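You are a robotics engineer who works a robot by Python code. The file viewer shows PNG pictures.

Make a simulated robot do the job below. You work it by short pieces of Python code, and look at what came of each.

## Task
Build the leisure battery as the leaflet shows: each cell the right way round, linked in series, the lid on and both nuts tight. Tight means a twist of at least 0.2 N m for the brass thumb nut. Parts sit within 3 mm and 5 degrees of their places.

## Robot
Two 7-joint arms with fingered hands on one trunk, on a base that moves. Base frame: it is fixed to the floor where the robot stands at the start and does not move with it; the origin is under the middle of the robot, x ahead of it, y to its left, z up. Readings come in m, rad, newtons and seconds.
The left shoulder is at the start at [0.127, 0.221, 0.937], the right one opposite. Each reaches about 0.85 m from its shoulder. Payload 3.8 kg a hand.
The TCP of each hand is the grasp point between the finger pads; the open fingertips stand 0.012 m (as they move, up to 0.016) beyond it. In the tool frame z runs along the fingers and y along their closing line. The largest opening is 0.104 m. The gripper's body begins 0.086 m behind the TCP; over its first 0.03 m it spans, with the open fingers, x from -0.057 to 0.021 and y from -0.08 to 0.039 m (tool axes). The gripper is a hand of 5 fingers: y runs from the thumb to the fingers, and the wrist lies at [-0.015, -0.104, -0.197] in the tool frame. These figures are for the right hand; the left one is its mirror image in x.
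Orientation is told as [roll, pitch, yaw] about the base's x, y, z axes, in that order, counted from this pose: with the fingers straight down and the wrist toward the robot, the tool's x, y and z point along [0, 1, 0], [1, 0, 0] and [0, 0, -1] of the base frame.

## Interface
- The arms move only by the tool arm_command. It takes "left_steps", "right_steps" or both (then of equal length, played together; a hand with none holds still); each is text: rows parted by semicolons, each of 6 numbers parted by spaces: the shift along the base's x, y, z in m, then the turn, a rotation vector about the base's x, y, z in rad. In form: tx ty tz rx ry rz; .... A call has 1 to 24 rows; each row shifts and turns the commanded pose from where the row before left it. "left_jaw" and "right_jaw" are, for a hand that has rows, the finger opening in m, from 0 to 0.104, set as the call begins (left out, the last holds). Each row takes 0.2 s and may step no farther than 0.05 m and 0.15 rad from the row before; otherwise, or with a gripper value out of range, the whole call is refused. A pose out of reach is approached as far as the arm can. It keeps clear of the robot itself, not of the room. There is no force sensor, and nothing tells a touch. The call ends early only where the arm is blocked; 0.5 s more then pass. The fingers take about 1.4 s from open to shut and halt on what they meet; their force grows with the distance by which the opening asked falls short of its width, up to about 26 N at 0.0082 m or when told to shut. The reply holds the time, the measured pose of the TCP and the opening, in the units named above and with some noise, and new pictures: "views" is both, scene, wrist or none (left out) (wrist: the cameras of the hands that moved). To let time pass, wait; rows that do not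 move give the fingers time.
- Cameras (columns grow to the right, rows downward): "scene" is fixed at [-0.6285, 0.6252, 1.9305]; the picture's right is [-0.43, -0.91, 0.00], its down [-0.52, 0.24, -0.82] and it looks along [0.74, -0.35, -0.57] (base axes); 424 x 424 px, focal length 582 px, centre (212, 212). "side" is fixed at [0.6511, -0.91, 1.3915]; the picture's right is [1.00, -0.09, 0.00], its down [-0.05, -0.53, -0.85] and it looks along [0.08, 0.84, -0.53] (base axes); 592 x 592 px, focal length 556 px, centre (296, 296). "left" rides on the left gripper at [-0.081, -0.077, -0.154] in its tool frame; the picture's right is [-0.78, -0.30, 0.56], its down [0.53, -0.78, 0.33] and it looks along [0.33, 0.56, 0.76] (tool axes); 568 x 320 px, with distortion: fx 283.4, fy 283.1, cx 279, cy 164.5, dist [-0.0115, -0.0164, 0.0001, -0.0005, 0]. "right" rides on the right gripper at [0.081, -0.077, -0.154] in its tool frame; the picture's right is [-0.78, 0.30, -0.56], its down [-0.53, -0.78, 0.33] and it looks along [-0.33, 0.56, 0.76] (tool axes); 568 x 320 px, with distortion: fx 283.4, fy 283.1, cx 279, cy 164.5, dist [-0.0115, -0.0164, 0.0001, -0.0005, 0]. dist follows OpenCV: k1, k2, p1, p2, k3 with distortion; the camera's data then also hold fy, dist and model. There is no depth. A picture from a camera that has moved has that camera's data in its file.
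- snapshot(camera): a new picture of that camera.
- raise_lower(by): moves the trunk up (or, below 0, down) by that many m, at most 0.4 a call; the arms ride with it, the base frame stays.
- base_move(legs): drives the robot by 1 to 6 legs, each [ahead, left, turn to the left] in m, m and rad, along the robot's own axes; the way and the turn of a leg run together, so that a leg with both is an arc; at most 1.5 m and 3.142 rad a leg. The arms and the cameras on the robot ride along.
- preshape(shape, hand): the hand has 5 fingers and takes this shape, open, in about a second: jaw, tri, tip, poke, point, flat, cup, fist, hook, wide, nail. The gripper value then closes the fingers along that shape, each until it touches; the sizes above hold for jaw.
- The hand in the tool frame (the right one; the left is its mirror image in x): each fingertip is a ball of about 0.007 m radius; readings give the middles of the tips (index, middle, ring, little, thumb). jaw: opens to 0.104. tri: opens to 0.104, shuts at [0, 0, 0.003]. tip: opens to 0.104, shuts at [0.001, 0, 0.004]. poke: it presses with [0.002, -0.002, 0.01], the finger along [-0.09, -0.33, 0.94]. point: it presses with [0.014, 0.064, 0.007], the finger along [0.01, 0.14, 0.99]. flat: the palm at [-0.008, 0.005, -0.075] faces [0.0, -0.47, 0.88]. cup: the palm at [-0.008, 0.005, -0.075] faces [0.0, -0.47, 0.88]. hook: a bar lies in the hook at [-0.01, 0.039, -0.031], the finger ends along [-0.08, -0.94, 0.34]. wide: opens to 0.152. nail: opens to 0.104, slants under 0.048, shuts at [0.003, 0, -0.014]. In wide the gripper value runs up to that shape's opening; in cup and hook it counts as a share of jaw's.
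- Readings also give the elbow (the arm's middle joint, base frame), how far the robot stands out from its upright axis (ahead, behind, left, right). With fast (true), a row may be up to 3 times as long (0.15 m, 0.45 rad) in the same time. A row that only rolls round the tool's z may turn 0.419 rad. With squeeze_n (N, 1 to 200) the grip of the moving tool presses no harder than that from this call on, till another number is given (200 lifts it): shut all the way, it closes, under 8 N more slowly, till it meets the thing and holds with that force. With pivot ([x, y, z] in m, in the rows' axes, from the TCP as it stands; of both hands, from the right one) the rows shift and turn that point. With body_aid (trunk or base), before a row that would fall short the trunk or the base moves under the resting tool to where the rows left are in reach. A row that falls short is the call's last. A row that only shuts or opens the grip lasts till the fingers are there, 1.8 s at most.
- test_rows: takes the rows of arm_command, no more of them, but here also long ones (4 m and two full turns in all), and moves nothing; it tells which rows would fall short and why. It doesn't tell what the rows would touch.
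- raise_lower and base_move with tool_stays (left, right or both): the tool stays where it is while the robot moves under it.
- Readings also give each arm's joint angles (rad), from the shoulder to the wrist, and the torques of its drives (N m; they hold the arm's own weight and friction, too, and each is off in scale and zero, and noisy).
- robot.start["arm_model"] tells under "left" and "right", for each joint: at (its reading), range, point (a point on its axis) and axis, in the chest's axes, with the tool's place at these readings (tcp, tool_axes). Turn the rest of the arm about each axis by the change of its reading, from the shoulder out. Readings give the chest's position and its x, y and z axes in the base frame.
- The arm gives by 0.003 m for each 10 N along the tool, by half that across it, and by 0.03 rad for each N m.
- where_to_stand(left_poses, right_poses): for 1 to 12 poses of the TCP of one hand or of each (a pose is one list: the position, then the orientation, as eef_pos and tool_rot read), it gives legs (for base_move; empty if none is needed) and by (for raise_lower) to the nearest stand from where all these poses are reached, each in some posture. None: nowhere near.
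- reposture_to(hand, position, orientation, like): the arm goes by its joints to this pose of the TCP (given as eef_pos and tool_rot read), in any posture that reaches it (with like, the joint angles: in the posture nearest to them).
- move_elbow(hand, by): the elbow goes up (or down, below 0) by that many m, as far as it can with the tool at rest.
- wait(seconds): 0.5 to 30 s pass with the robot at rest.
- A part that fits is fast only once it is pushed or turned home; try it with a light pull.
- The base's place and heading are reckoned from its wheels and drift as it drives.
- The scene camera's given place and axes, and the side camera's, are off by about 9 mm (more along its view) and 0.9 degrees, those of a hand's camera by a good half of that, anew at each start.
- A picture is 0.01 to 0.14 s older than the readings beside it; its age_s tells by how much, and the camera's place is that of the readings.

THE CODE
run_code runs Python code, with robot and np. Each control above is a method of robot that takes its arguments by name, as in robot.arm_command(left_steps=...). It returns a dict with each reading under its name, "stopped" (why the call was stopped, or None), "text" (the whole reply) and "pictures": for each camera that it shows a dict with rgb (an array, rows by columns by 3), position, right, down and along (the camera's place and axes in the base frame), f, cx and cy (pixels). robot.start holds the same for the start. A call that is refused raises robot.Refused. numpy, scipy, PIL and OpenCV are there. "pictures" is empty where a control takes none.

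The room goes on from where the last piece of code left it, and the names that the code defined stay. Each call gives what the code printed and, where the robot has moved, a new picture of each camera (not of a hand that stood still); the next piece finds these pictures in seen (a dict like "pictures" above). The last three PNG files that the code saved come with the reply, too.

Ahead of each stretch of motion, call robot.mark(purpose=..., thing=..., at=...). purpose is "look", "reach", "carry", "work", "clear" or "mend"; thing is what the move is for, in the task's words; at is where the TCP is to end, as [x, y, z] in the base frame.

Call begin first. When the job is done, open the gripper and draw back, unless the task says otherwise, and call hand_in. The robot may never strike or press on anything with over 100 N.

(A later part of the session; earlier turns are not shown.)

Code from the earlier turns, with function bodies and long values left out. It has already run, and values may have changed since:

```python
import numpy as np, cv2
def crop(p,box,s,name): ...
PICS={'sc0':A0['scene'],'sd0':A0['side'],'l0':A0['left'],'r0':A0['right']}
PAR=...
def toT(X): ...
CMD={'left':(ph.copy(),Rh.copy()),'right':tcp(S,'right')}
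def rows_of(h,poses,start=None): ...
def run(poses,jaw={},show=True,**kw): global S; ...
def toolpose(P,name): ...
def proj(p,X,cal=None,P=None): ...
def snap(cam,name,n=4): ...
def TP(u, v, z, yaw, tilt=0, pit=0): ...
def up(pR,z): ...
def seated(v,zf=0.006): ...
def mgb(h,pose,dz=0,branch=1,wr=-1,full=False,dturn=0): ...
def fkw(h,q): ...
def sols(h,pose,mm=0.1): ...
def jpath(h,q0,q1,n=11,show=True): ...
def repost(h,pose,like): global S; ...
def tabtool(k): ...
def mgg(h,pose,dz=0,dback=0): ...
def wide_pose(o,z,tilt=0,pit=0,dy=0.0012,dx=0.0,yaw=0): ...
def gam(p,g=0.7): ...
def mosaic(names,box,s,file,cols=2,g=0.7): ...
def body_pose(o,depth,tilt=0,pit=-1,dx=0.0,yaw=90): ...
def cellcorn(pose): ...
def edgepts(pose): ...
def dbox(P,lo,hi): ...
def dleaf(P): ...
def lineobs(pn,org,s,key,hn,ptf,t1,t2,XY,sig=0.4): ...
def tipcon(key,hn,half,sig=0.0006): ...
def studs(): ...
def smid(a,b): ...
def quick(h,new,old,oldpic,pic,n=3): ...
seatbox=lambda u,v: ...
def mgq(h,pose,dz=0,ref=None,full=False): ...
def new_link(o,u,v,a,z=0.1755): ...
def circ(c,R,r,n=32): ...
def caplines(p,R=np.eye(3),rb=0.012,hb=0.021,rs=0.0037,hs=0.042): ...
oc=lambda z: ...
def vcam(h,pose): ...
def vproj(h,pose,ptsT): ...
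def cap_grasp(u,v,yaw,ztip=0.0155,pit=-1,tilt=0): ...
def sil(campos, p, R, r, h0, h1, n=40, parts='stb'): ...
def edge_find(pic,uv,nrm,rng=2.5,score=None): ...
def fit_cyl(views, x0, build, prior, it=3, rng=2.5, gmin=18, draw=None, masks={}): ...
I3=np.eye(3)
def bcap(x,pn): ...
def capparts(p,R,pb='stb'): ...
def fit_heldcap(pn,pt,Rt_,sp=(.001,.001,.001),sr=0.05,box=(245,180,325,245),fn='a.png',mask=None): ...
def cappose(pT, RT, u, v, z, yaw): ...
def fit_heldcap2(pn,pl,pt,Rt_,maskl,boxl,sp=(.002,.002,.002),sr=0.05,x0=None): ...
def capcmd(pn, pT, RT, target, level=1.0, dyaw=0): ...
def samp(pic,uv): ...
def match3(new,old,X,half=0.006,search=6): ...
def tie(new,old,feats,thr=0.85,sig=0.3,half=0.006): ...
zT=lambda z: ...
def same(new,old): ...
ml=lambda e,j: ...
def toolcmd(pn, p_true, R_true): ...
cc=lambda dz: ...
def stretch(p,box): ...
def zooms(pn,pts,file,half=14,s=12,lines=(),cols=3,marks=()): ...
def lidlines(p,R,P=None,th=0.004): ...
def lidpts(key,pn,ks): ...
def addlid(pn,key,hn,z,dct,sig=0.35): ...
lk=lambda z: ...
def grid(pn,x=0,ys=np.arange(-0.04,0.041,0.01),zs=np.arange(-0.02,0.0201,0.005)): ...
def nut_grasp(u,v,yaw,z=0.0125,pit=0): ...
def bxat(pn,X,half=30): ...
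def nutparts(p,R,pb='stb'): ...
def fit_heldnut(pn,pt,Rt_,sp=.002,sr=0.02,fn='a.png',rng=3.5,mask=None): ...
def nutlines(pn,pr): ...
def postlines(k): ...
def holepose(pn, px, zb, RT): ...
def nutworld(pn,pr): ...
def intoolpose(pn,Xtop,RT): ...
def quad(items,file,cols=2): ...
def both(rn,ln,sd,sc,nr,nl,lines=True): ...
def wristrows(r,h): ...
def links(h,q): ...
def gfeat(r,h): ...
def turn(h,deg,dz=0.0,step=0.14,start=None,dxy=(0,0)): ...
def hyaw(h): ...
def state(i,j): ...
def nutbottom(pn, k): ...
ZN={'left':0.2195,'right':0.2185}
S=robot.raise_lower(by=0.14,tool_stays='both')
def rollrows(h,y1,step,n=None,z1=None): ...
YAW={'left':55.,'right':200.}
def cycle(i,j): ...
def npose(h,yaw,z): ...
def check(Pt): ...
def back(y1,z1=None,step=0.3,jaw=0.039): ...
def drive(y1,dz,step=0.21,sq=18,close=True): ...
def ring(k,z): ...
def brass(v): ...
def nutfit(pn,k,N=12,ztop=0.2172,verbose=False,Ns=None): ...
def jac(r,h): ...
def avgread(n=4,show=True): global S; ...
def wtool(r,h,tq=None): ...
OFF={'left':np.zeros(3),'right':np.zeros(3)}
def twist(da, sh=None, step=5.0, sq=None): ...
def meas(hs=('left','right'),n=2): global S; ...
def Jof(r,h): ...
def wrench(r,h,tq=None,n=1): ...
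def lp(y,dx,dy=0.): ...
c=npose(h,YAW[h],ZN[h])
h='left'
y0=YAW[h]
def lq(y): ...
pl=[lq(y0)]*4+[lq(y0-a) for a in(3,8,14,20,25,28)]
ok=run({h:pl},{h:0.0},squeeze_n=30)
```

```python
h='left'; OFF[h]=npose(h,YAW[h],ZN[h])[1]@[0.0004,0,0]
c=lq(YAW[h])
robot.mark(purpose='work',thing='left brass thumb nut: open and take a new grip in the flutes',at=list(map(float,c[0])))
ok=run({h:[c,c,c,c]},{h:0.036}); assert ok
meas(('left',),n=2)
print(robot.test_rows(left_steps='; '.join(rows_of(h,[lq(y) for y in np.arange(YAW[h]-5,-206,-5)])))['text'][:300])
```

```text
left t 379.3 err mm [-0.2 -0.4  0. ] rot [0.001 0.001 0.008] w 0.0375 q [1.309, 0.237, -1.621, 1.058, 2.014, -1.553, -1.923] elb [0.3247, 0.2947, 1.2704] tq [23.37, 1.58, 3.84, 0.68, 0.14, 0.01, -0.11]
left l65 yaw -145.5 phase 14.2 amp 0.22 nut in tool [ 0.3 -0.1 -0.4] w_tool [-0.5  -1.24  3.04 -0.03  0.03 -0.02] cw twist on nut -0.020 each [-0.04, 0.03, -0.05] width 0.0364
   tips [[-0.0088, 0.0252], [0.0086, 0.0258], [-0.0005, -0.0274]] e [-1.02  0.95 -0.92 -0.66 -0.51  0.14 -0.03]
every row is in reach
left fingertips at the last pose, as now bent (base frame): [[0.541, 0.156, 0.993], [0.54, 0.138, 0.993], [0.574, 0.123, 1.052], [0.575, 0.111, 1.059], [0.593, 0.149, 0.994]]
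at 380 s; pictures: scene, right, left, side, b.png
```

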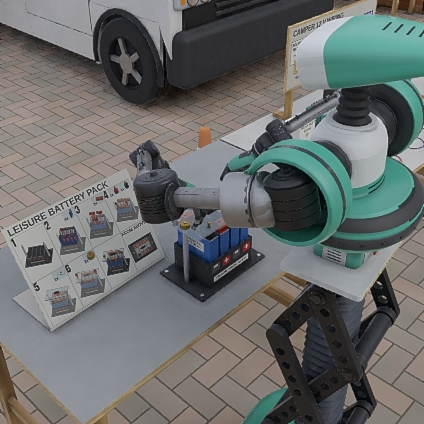

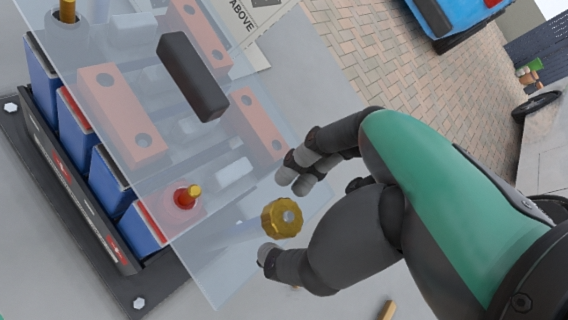

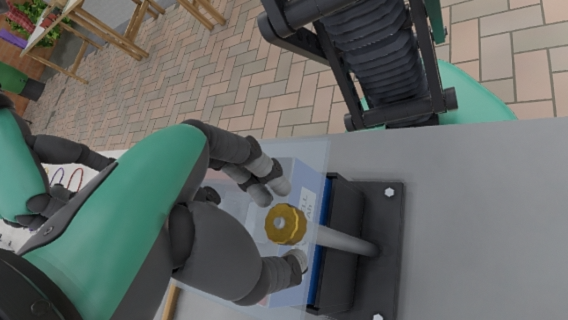

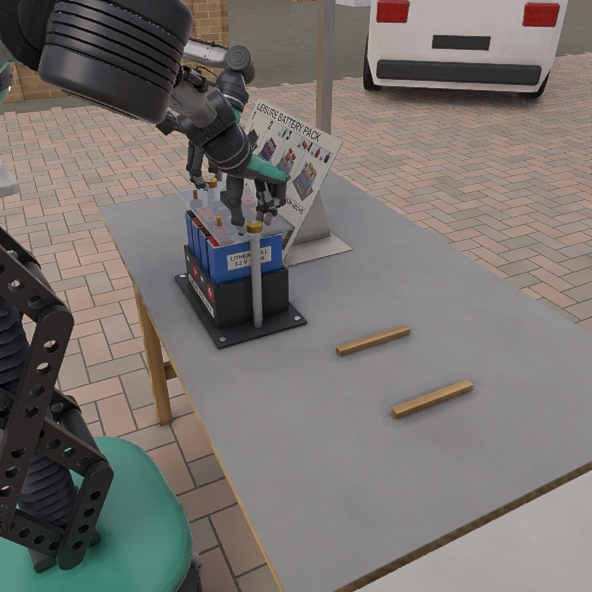

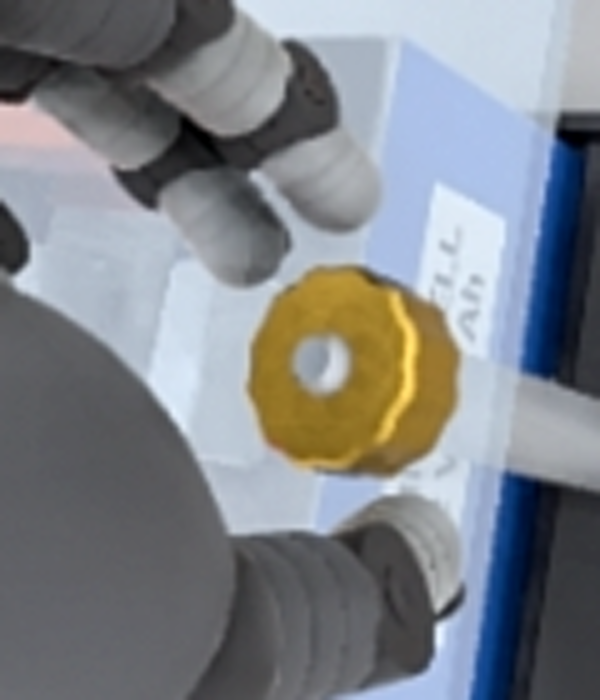

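```python
h='left'; y0=YAW[h]
OFF[h]=OFF[h]+npose(h,y0,ZN[h])[1]@[-0.0008,0,0]
pl=[lq(y0)]*4+[lq(y0-a) for a in(3,8,14,19,22)]
check({h:pl})
robot.mark(purpose='work',thing='left brass thumb nut: tighten clockwise',at=list(map(float,pl[-1][0])))
ok=run({h:pl},{h:0.0},squeeze_n=30); assert ok
YAW[h]=y0-22
meas(('left',),n=0)
```

```text
left t 382.6 err mm [ 2.9  0.  -1.1] rot [-0.006 -0.007  0.015] w 0.0192 q [1.325, 0.098, -1.663, 0.908, 1.95, -1.73, -2.257] elb [0.349, 0.2647, 1.277] tq [22.87, 2.42, 2.52, 0.95, 0.09, -2.52, 0.09]
left l66 yaw -167.1 phase 15.4 amp 0.16 nut in tool [-1.6  0.8 -1.2] w_tool [-7.8   3.66 -1.64  0.05 -0.03  0.23] cw twist on nut 0.230 each [0.23] width 0.0192
   tips [[-0.0078, 0.0174], [0.0088, 0.0143], [-0.0058, -0.0168]] e [-0.87  2.69 -1.71  0.09 -0.58 -1.98  0.17]
at 383 s; pictures: scene, left, side, b.png
```

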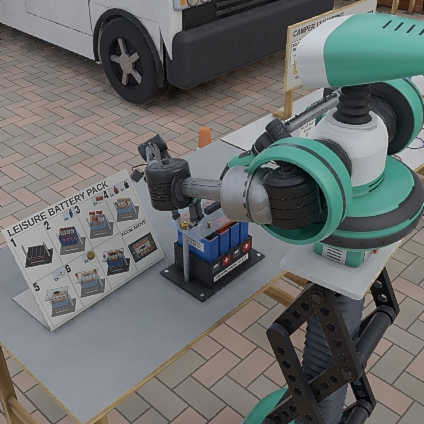

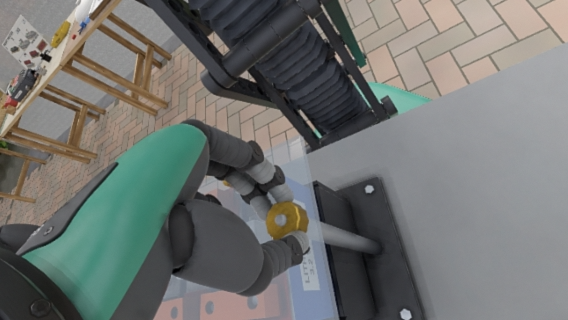

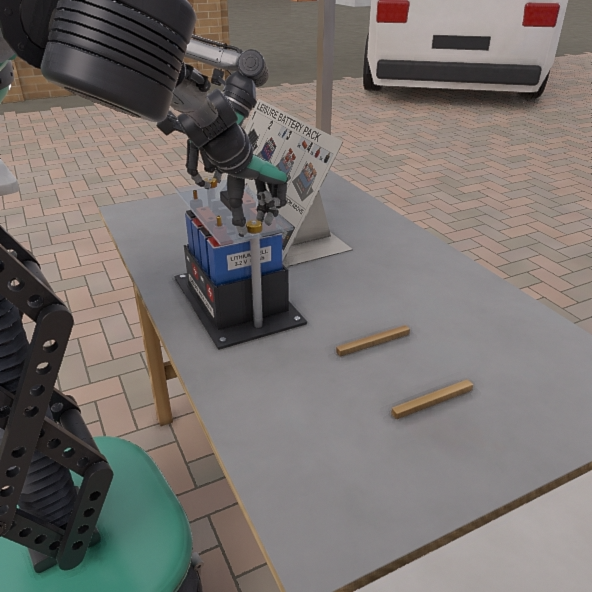

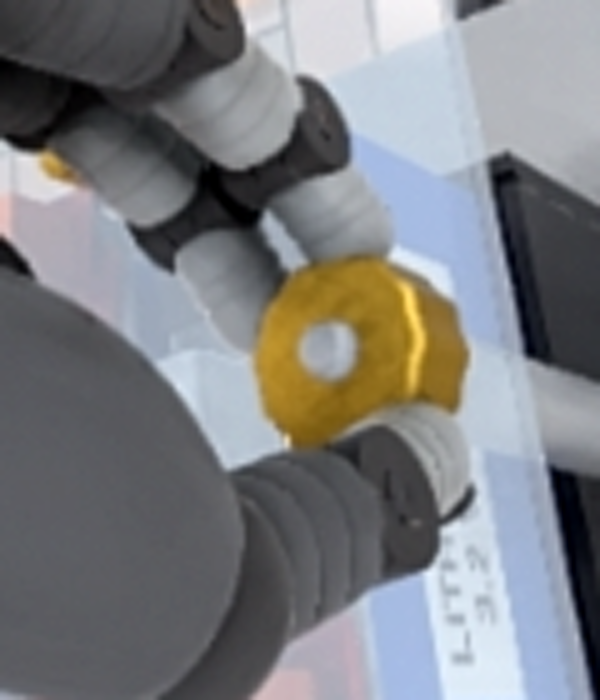

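```python
twist({'left':6},step=3)
meas(('left',),n=0)
```

```text
left t 383.4 err mm [ 1.1 -2.5  0.7] rot [-0.006 -0.001  0.025] w 0.0193 q [1.328, 0.058, -1.676, 0.871, 1.923, -1.773, -2.339] elb [0.3553, 0.2514, 1.2767] tq [23.4, 2.51, 2.23, 0.59, -0.37, -2.48, 0.03]
left l67 yaw -172.5 phase 14.4 amp 0.24 nut in tool [-2.4  1.1 -1. ] w_tool [-7.84  2.78 -1.19  0.08 -0.12  0.37] cw twist on nut 0.368 each [0.37] width 0.0193
   tips [[-0.0078, 0.0174], [0.0088, 0.0143], [-0.0058, -0.0168]] e [-0.43  2.87 -1.84 -0.21 -1.05 -1.88  0.11]
at 383 s; pictures: scene, left, side, b.png
```

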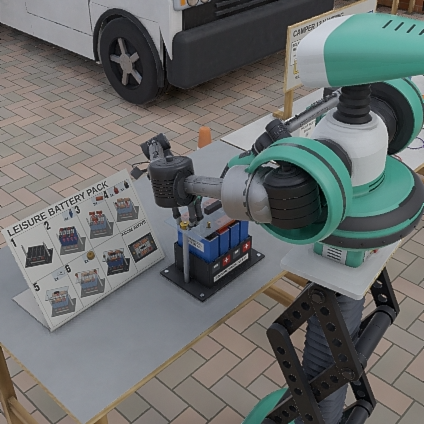

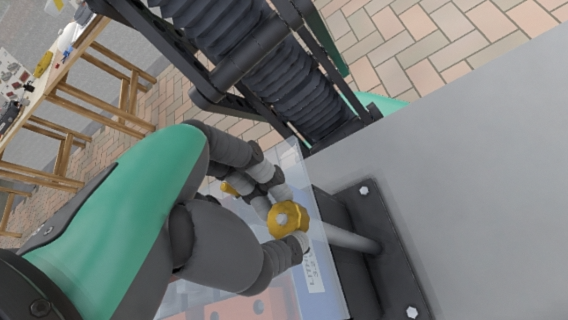

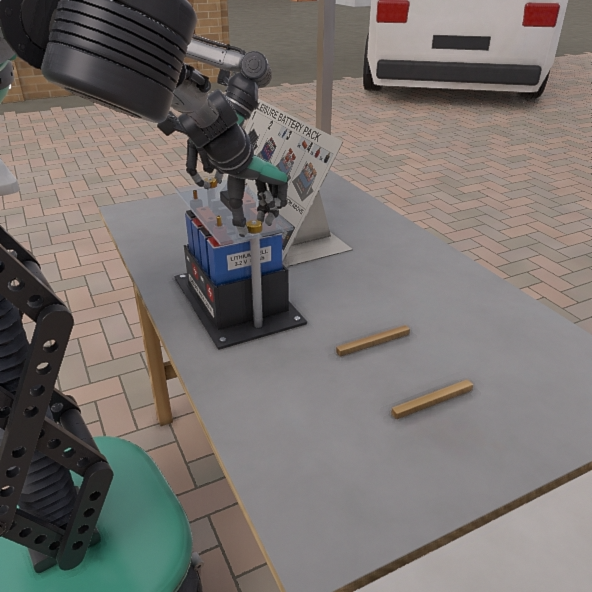

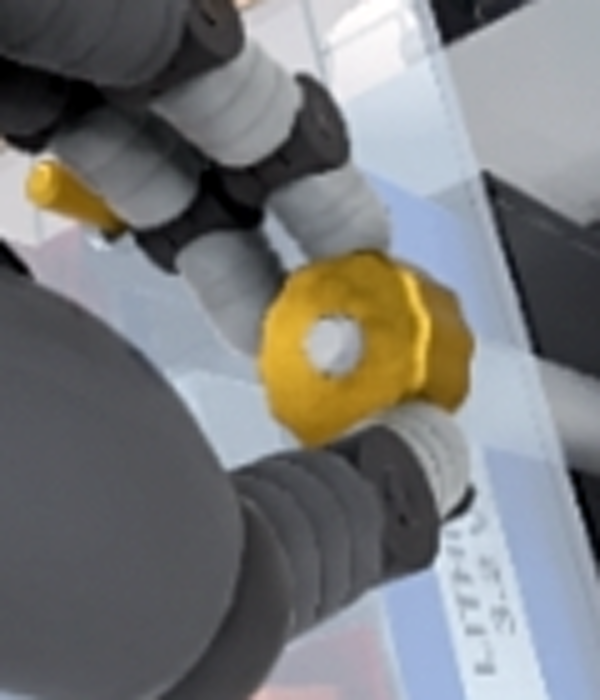

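```python
twist({'left':5},{'left':(-0.001,0)},step=2.5)
meas(('left',),n=0)
```

```text
left t 384.3 err mm [-2.9 -6.6  0.6] rot [-0.005 -0.     0.008] w 0.0117 q [1.33, 0.037, -1.689, 0.871, 1.897, -1.803, -2.412] elb [0.3574, 0.247, 1.2804] tq [28.92, 6.63, 2.17, -3.09, -2.57, -0.81, 0.18]
left l68 yaw -178.5 phase 14.8 amp 0.22 nut in tool [-3.7 -5.3 -0.7] w_tool [-11.2  -10.24   0.91   0.06  -0.13   0.11] cw twist on nut 0.131 each [0.11] width 0.0117
   tips [[-0.0069, 0.0118], [0.0062, 0.0094], [0.0097, 0.006]] e [ 3.68  6.91 -1.84 -4.18 -3.48 -0.19  0.26]
at 384 s; pictures: scene, left, side, b.png
```

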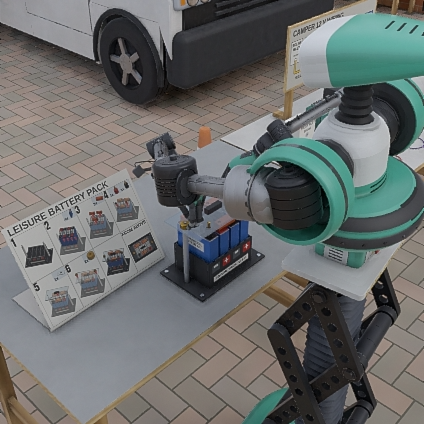

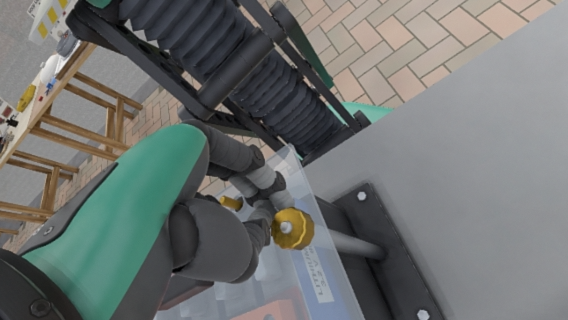

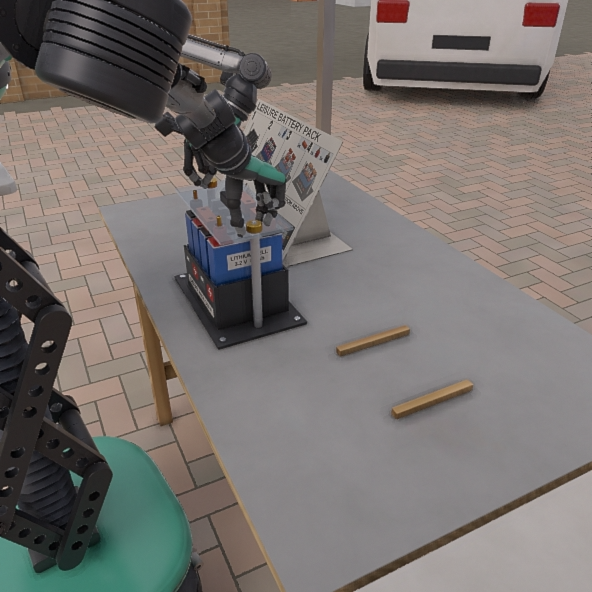

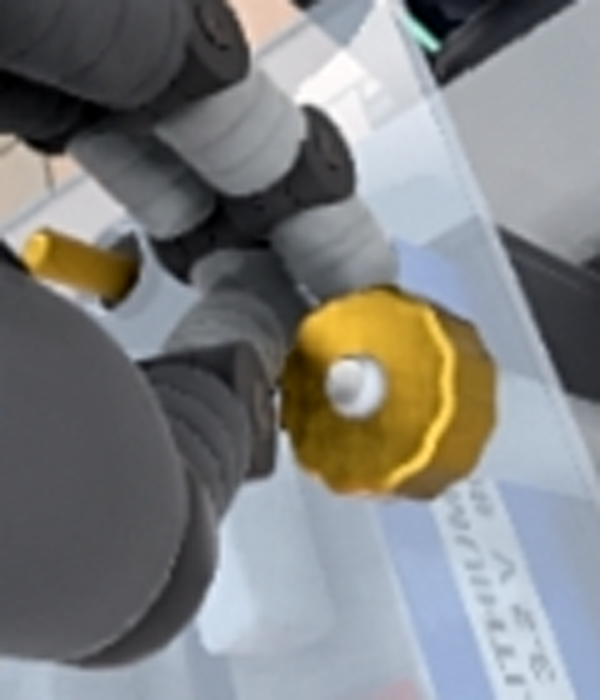

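```python
snap('right','r120',6)
def nl(pn,k):
    nf=nutfit(pn,k); t,Rt=toolpose(PAR,pn); c=t+Rt@(nf['tool']/1000)
    print(pn,nf)
    return [(circ(c,I3,0.0128),(0,255,0)),(circ(c,I3,0.003),(255,0,0)),(circ(c+[0,0,0.0018],I3,0.003),(0,0,255))],proj(PICS[pn],c)
it=[]
for pn,k in[('l65','L'),('r120','R'),('l54','L'),('r114','R'),('l52','L'),('r112','R')]:
    L,u=nl(pn,k); x,y=int(u[0]),int(u[1]); it.append((pn,(x-10,y-10,x+10,y+10),24,L))
quad(it,'a.png')
```

```text
l65 {'ph': 14.2, 'amp': 0.22, 'r': np.float64(12.9), 'rms': 0.05, 'tool': array([ 0.3, -0.1, -0.4]), 'T': array([-0.001 ,  0.1113,  0.2172])}
r120 {'ph': 5.5, 'amp': 0.19, 'r': np.float64(12.9), 'rms': 0.06, 'tool': array([-1.3,  2.8, -0.3]), 'T': array([ 0.0005, -0.1118,  0.2172])}
l54 {'ph': 13.7, 'amp': 0.24, 'r': np.float64(12.8), 'rms': 0.05, 'tool': array([-0.2, -0.2,  0.1]), 'T': array([-0.    ,  0.112 ,  0.2172])}
r114 {'ph': 13.1, 'amp': 0.25, 'r': np.float64(12.9), 'rms': 0.07, 'tool': array([-0.2, -1.2, -0.3]), 'T': array([-0.0007, -0.1111,  0.2172])}
l52 {'ph': 1.7, 'amp': 0.22, 'r': np.float64(12.9), 'rms': 0.07, 'tool': array([0.1, 1.2, 1.2]), 'T': array([-0.0014,  0.113 ,  0.2172])}
r112 {'ph': 16.3, 'amp': 0.23, 'r': np.float64(12.8), 'rms': 0.06, 'tool': array([2.6, 1.5, 0. ]), 'T': array([-0.001 , -0.1124,  0.2172])}
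at 384 s; pictures: a.png
```

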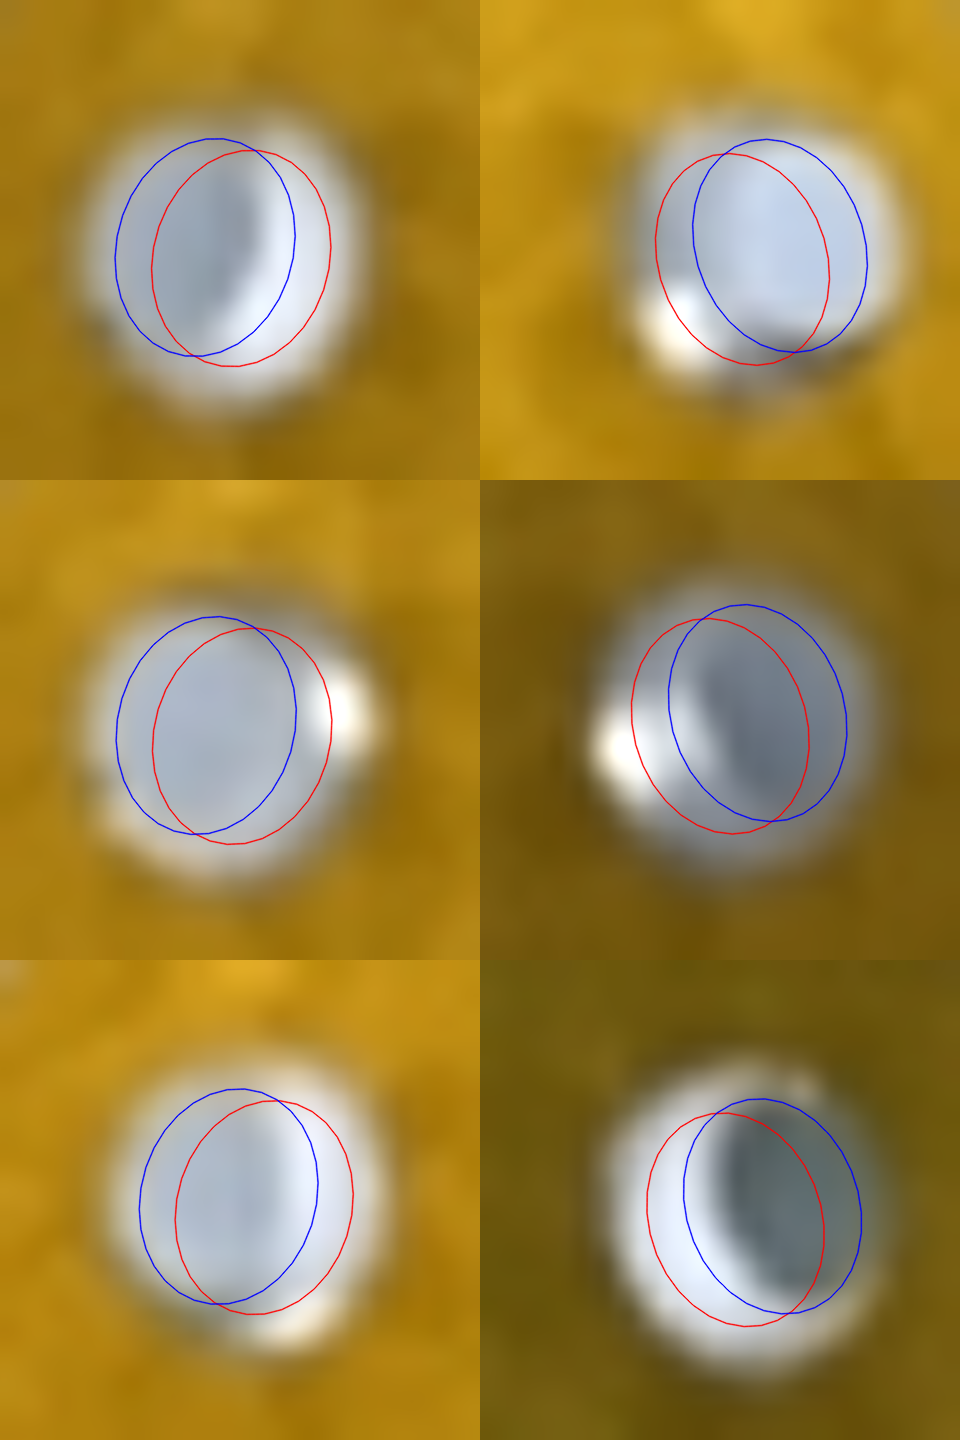

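```python
def retreat(h,sv,dyaw):
    u,v,z=toT(CMD[h][0]); y=YAW[h]
    W=[(0,0,0,0),(0,0,0,0),(0,0,0,0),(0,0,.008,0),(0,0,.025,0),(-.001,.003,.048,.03),(-.005,.015,.072,.14),(-.013,.036,.092,.30),(-.023,.062,.106,.48),(-.033,.088,.114,.66),(-.042,.11,.118,.83),(-.048,.125,.12,.95),(-.05,.13,.12,1)]
    return [TP(u+a,v+sv*b,z+c,y+dyaw*s) for a,b,c,s in W]
Pt={'left':retreat('left',1,44),'right':retreat('right',-1,0)}
print(np.round(1000*(Pt['left'][0][0]-CMD['left'][0]),2),np.round(1000*(Pt['right'][0][0]-CMD['right'][0]),2))
t=robot.test_rows(**{k+'_steps':'; '.join(rows_of(k,Pt[k])) for k in Pt})['text']; print(t[:500])
if t.startswith('every row'):
    robot.mark(purpose='clear',thing='leisure battery: let go of the nuts and draw both hands back',at=list(map(float,Pt['left'][-1][0])))
    ok=run(Pt,{'left':0.05,'right':0.05},squeeze_n=200); print(ok)
    snap('side','sdF',8); snap('scene','scF',8); snap('left','lF',5); snap('right','rF',5)
    crop(PICS['sdF'],(160,150,330,360),5,'a.png'); crop(PICS['scF'],(150,180,280,310),8,'b.png')
```

```text
[-2.3   2.2   0.18] [-2.08  2.29  0.18]
every row is in reach
left fingertips at the last pose, as now bent (base frame): [[0.457, 0.246, 1.115], [0.471, 0.243, 1.115], [0.493, 0.249, 1.183], [0.504, 0.244, 1.188], [0.475, 0.245, 1.123]]
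right fingertips at the last pose, as now bent (base frame): [[0.66, -0.169, 1.112], [0.673, -0.18, 1.112], [0.663, -0.217, 1.172], [0.671, -0.225, 1.178], [0.63, -0.217, 1.114]]
left t 387.5 err mm [ 0.3  0.6 -1.9] rot [0.006 0.001 0.013] w 0.0507 q [1.484, 0.806, -1.566, 1.587, 2.142, -1.611, -1.719] elb [0.1987, 0.3973, 1.3371] tq [21.65, 0.83, 5.78, 0.49, 0.8, -0.2, -0.01]
right t 387.5 err mm [-1.1  3.7 -1.4] rot [-0.003 -0.002  0.01 ] w 0.0506 q [1.731, 1.983, -1.861, 2.447, 1.312, -0.888, 0.171] elb [0.3904, -0.5474, 1.3331] tq [2.41, -1.67, 8.86, 0.24, 0.13, 0.75, -0.01]
True
at 387 s; pictures: scene, right, left, side, a.png, b.png
```

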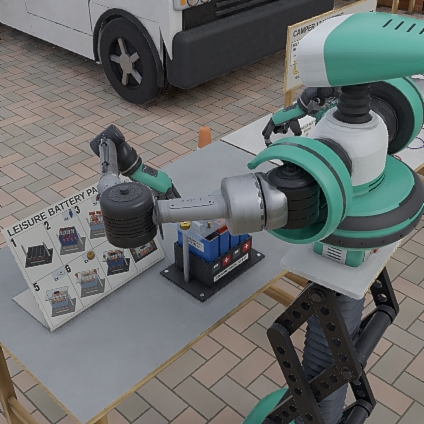

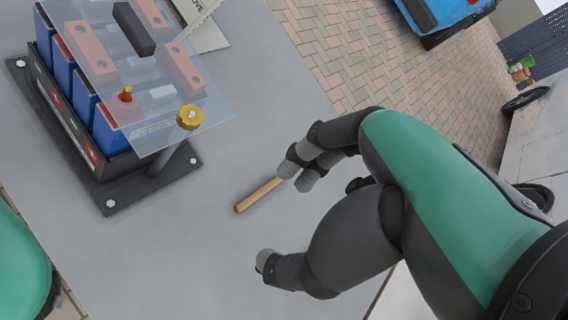

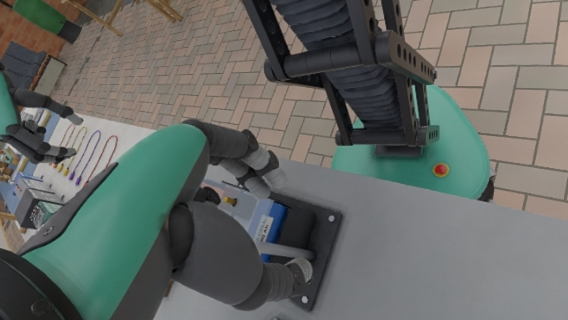

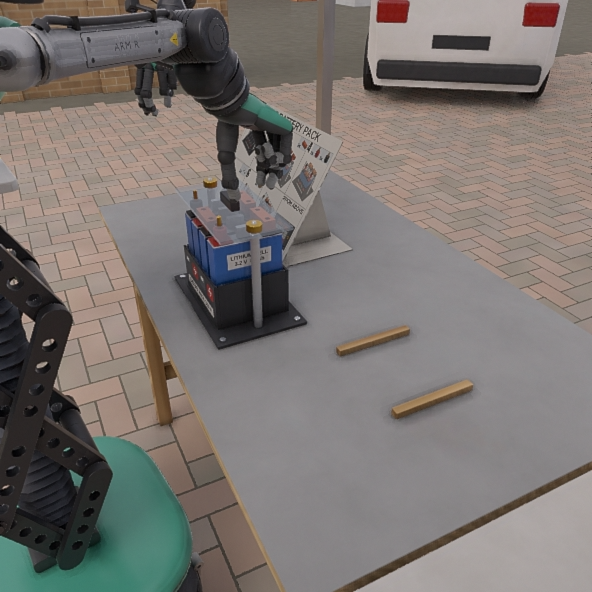

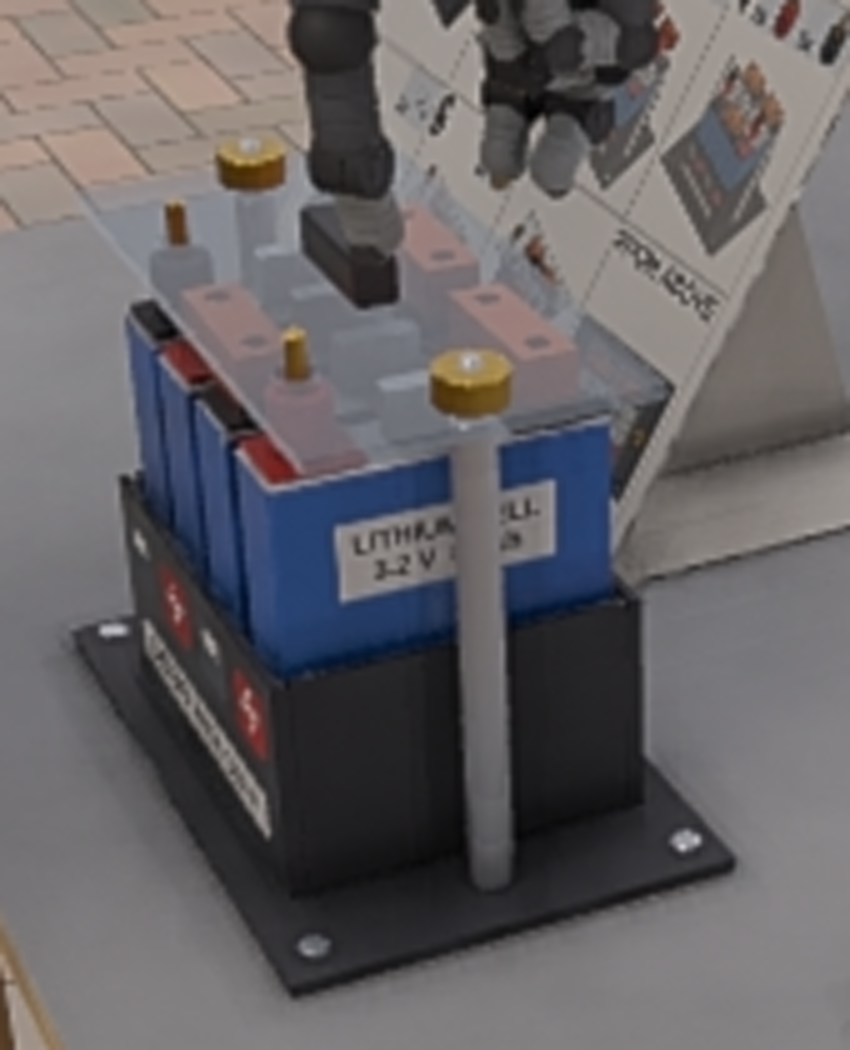

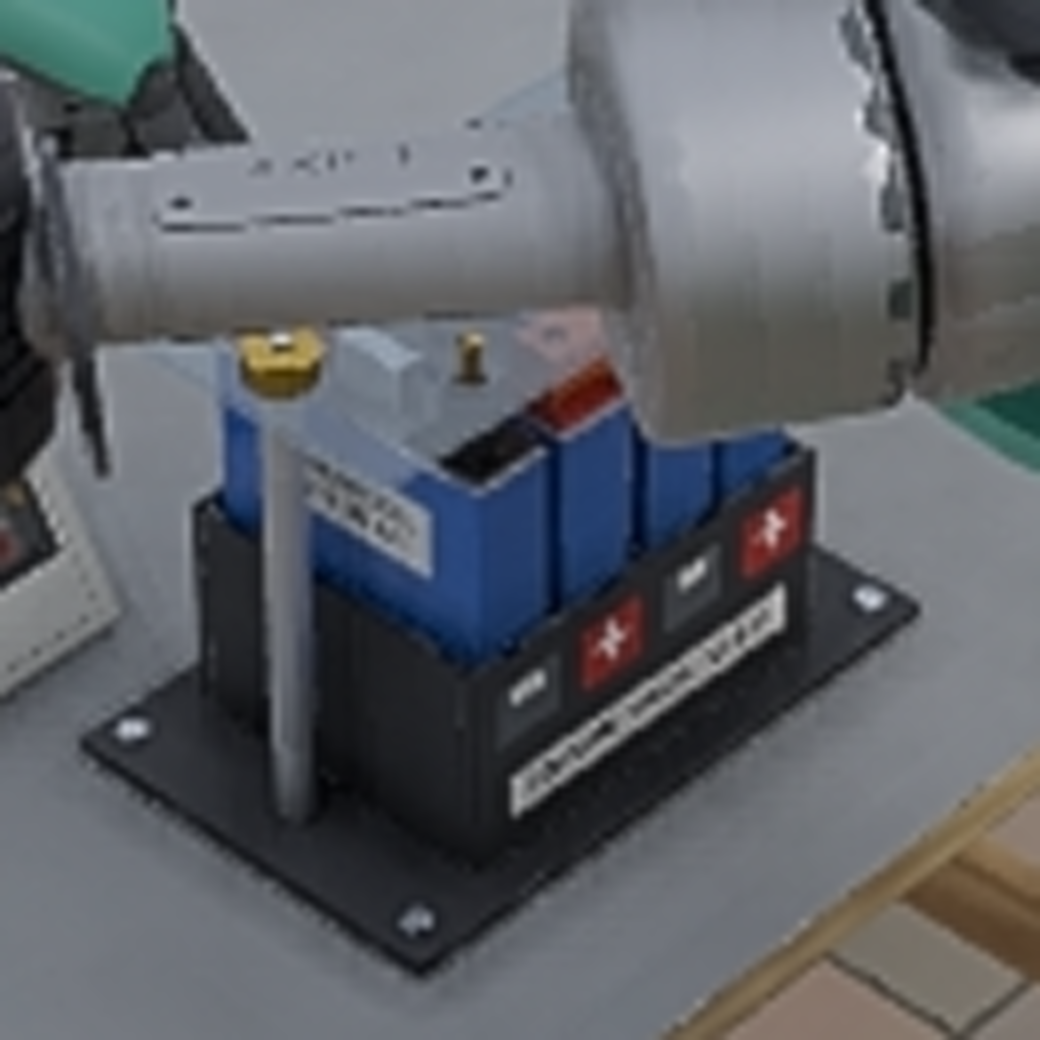

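```python
crop(PICS['rF'],(0,0,250,220),4,'a.png'); crop(PICS['l52'],(355,45,465,165),8,'b.png')
print('nut bottoms',nutbottom('sdF','L'),nutbottom('sdF','R'))
print(wrench(S,'left')[0],wrench(S,'right')[0],S['left_width'],S['right_width'])
crop(PICS['l59'],(215,0,470,290),3.5,'c.png')
```

```text
nut bottoms 0.2045 0.2045
[-0.05 -0.02  0.94  0.08  0.04  0.  ] [-0.67 -0.38  0.78  0.02  0.03  0.01] 0.0507 0.0506
at 387 s; pictures: a.png, b.png, c.png
```

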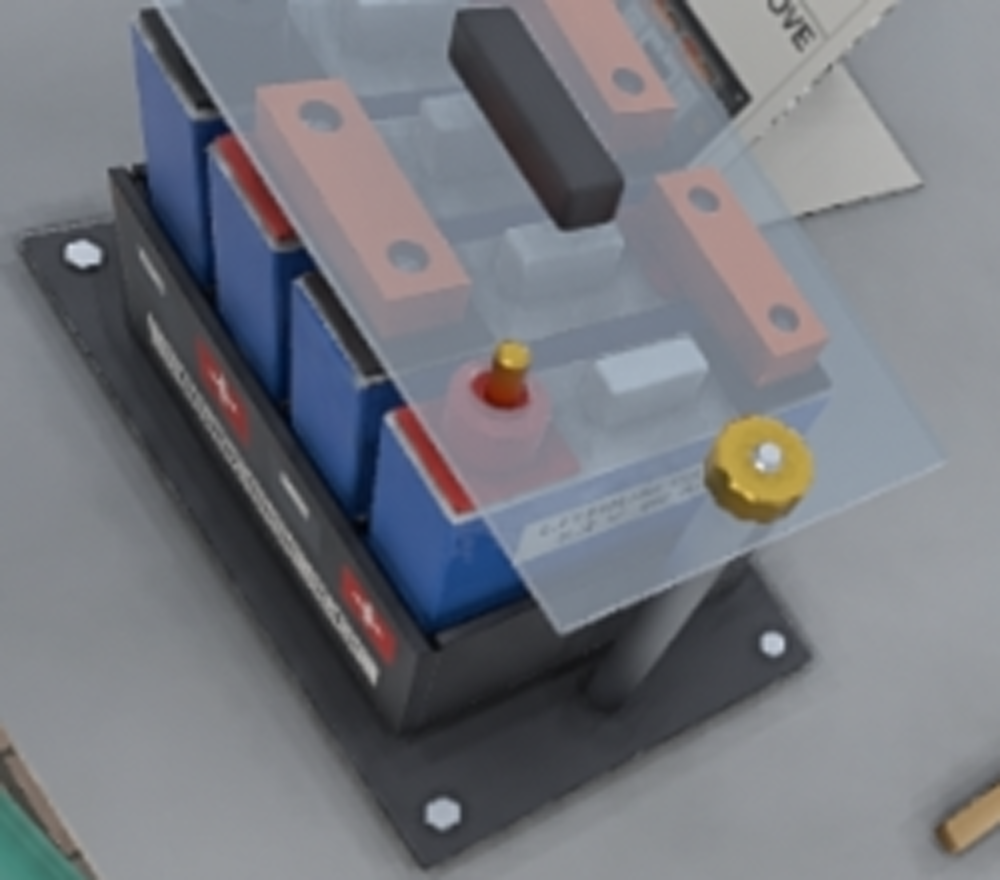

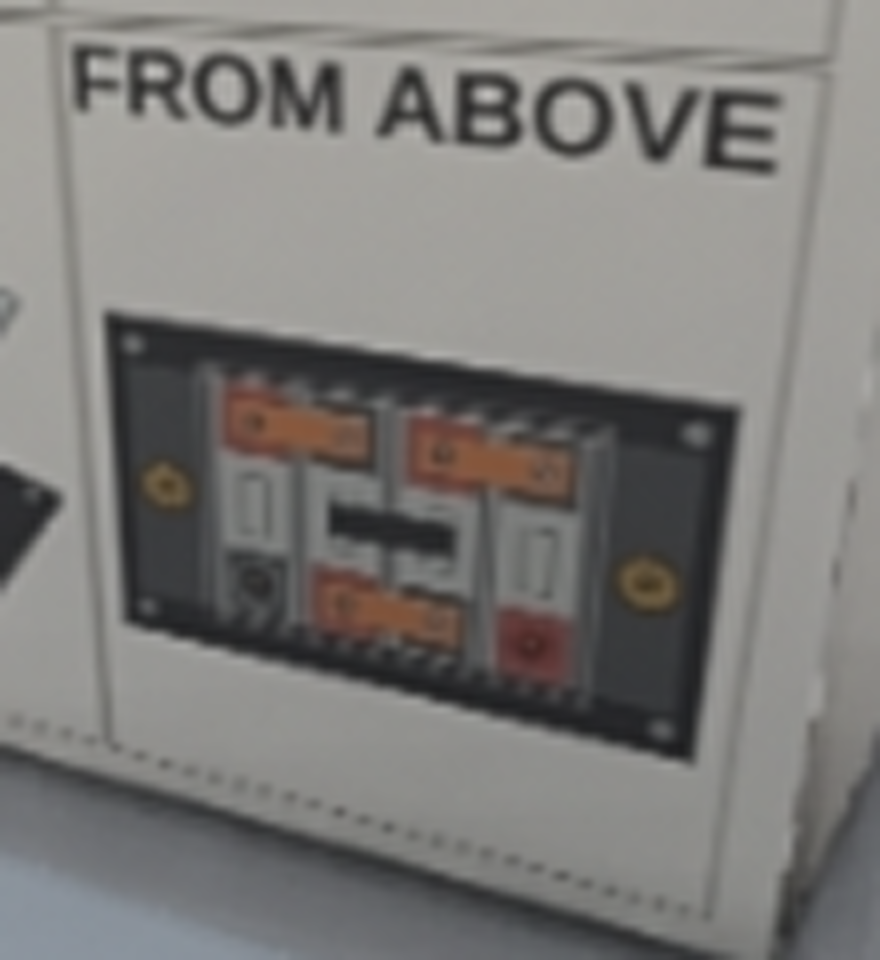

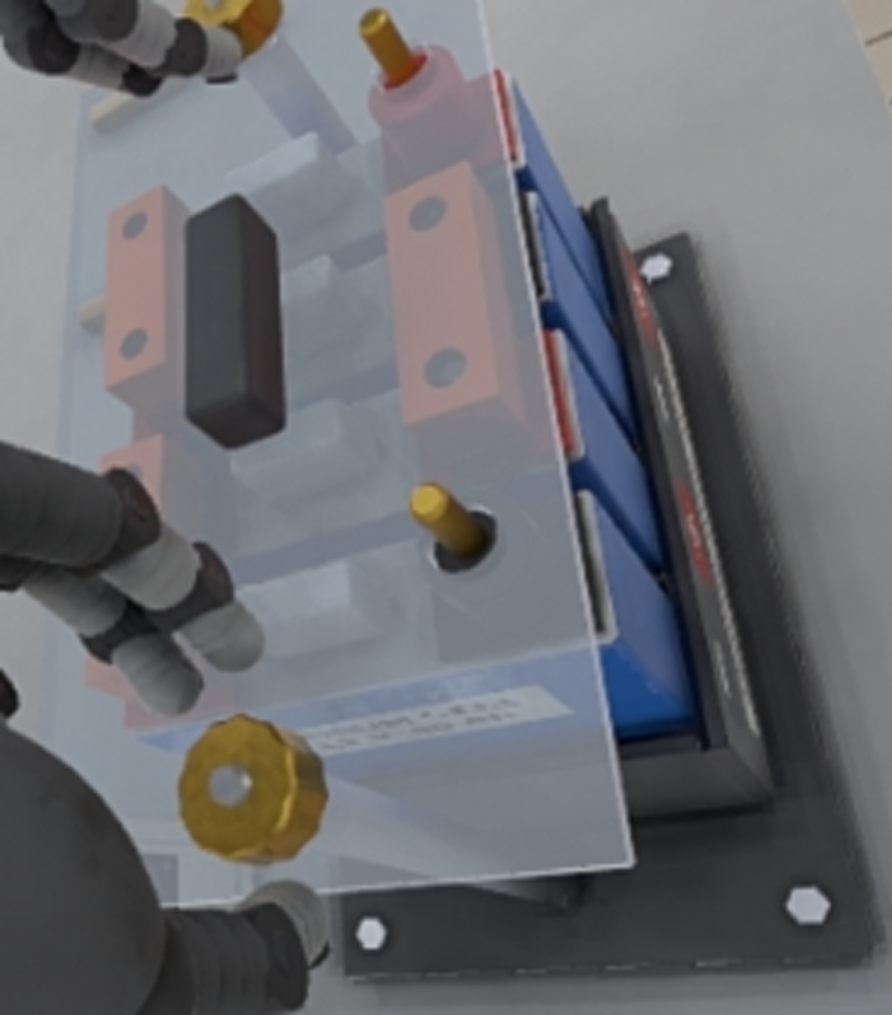

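Request:
hand_in()

```text
Handed in.
```

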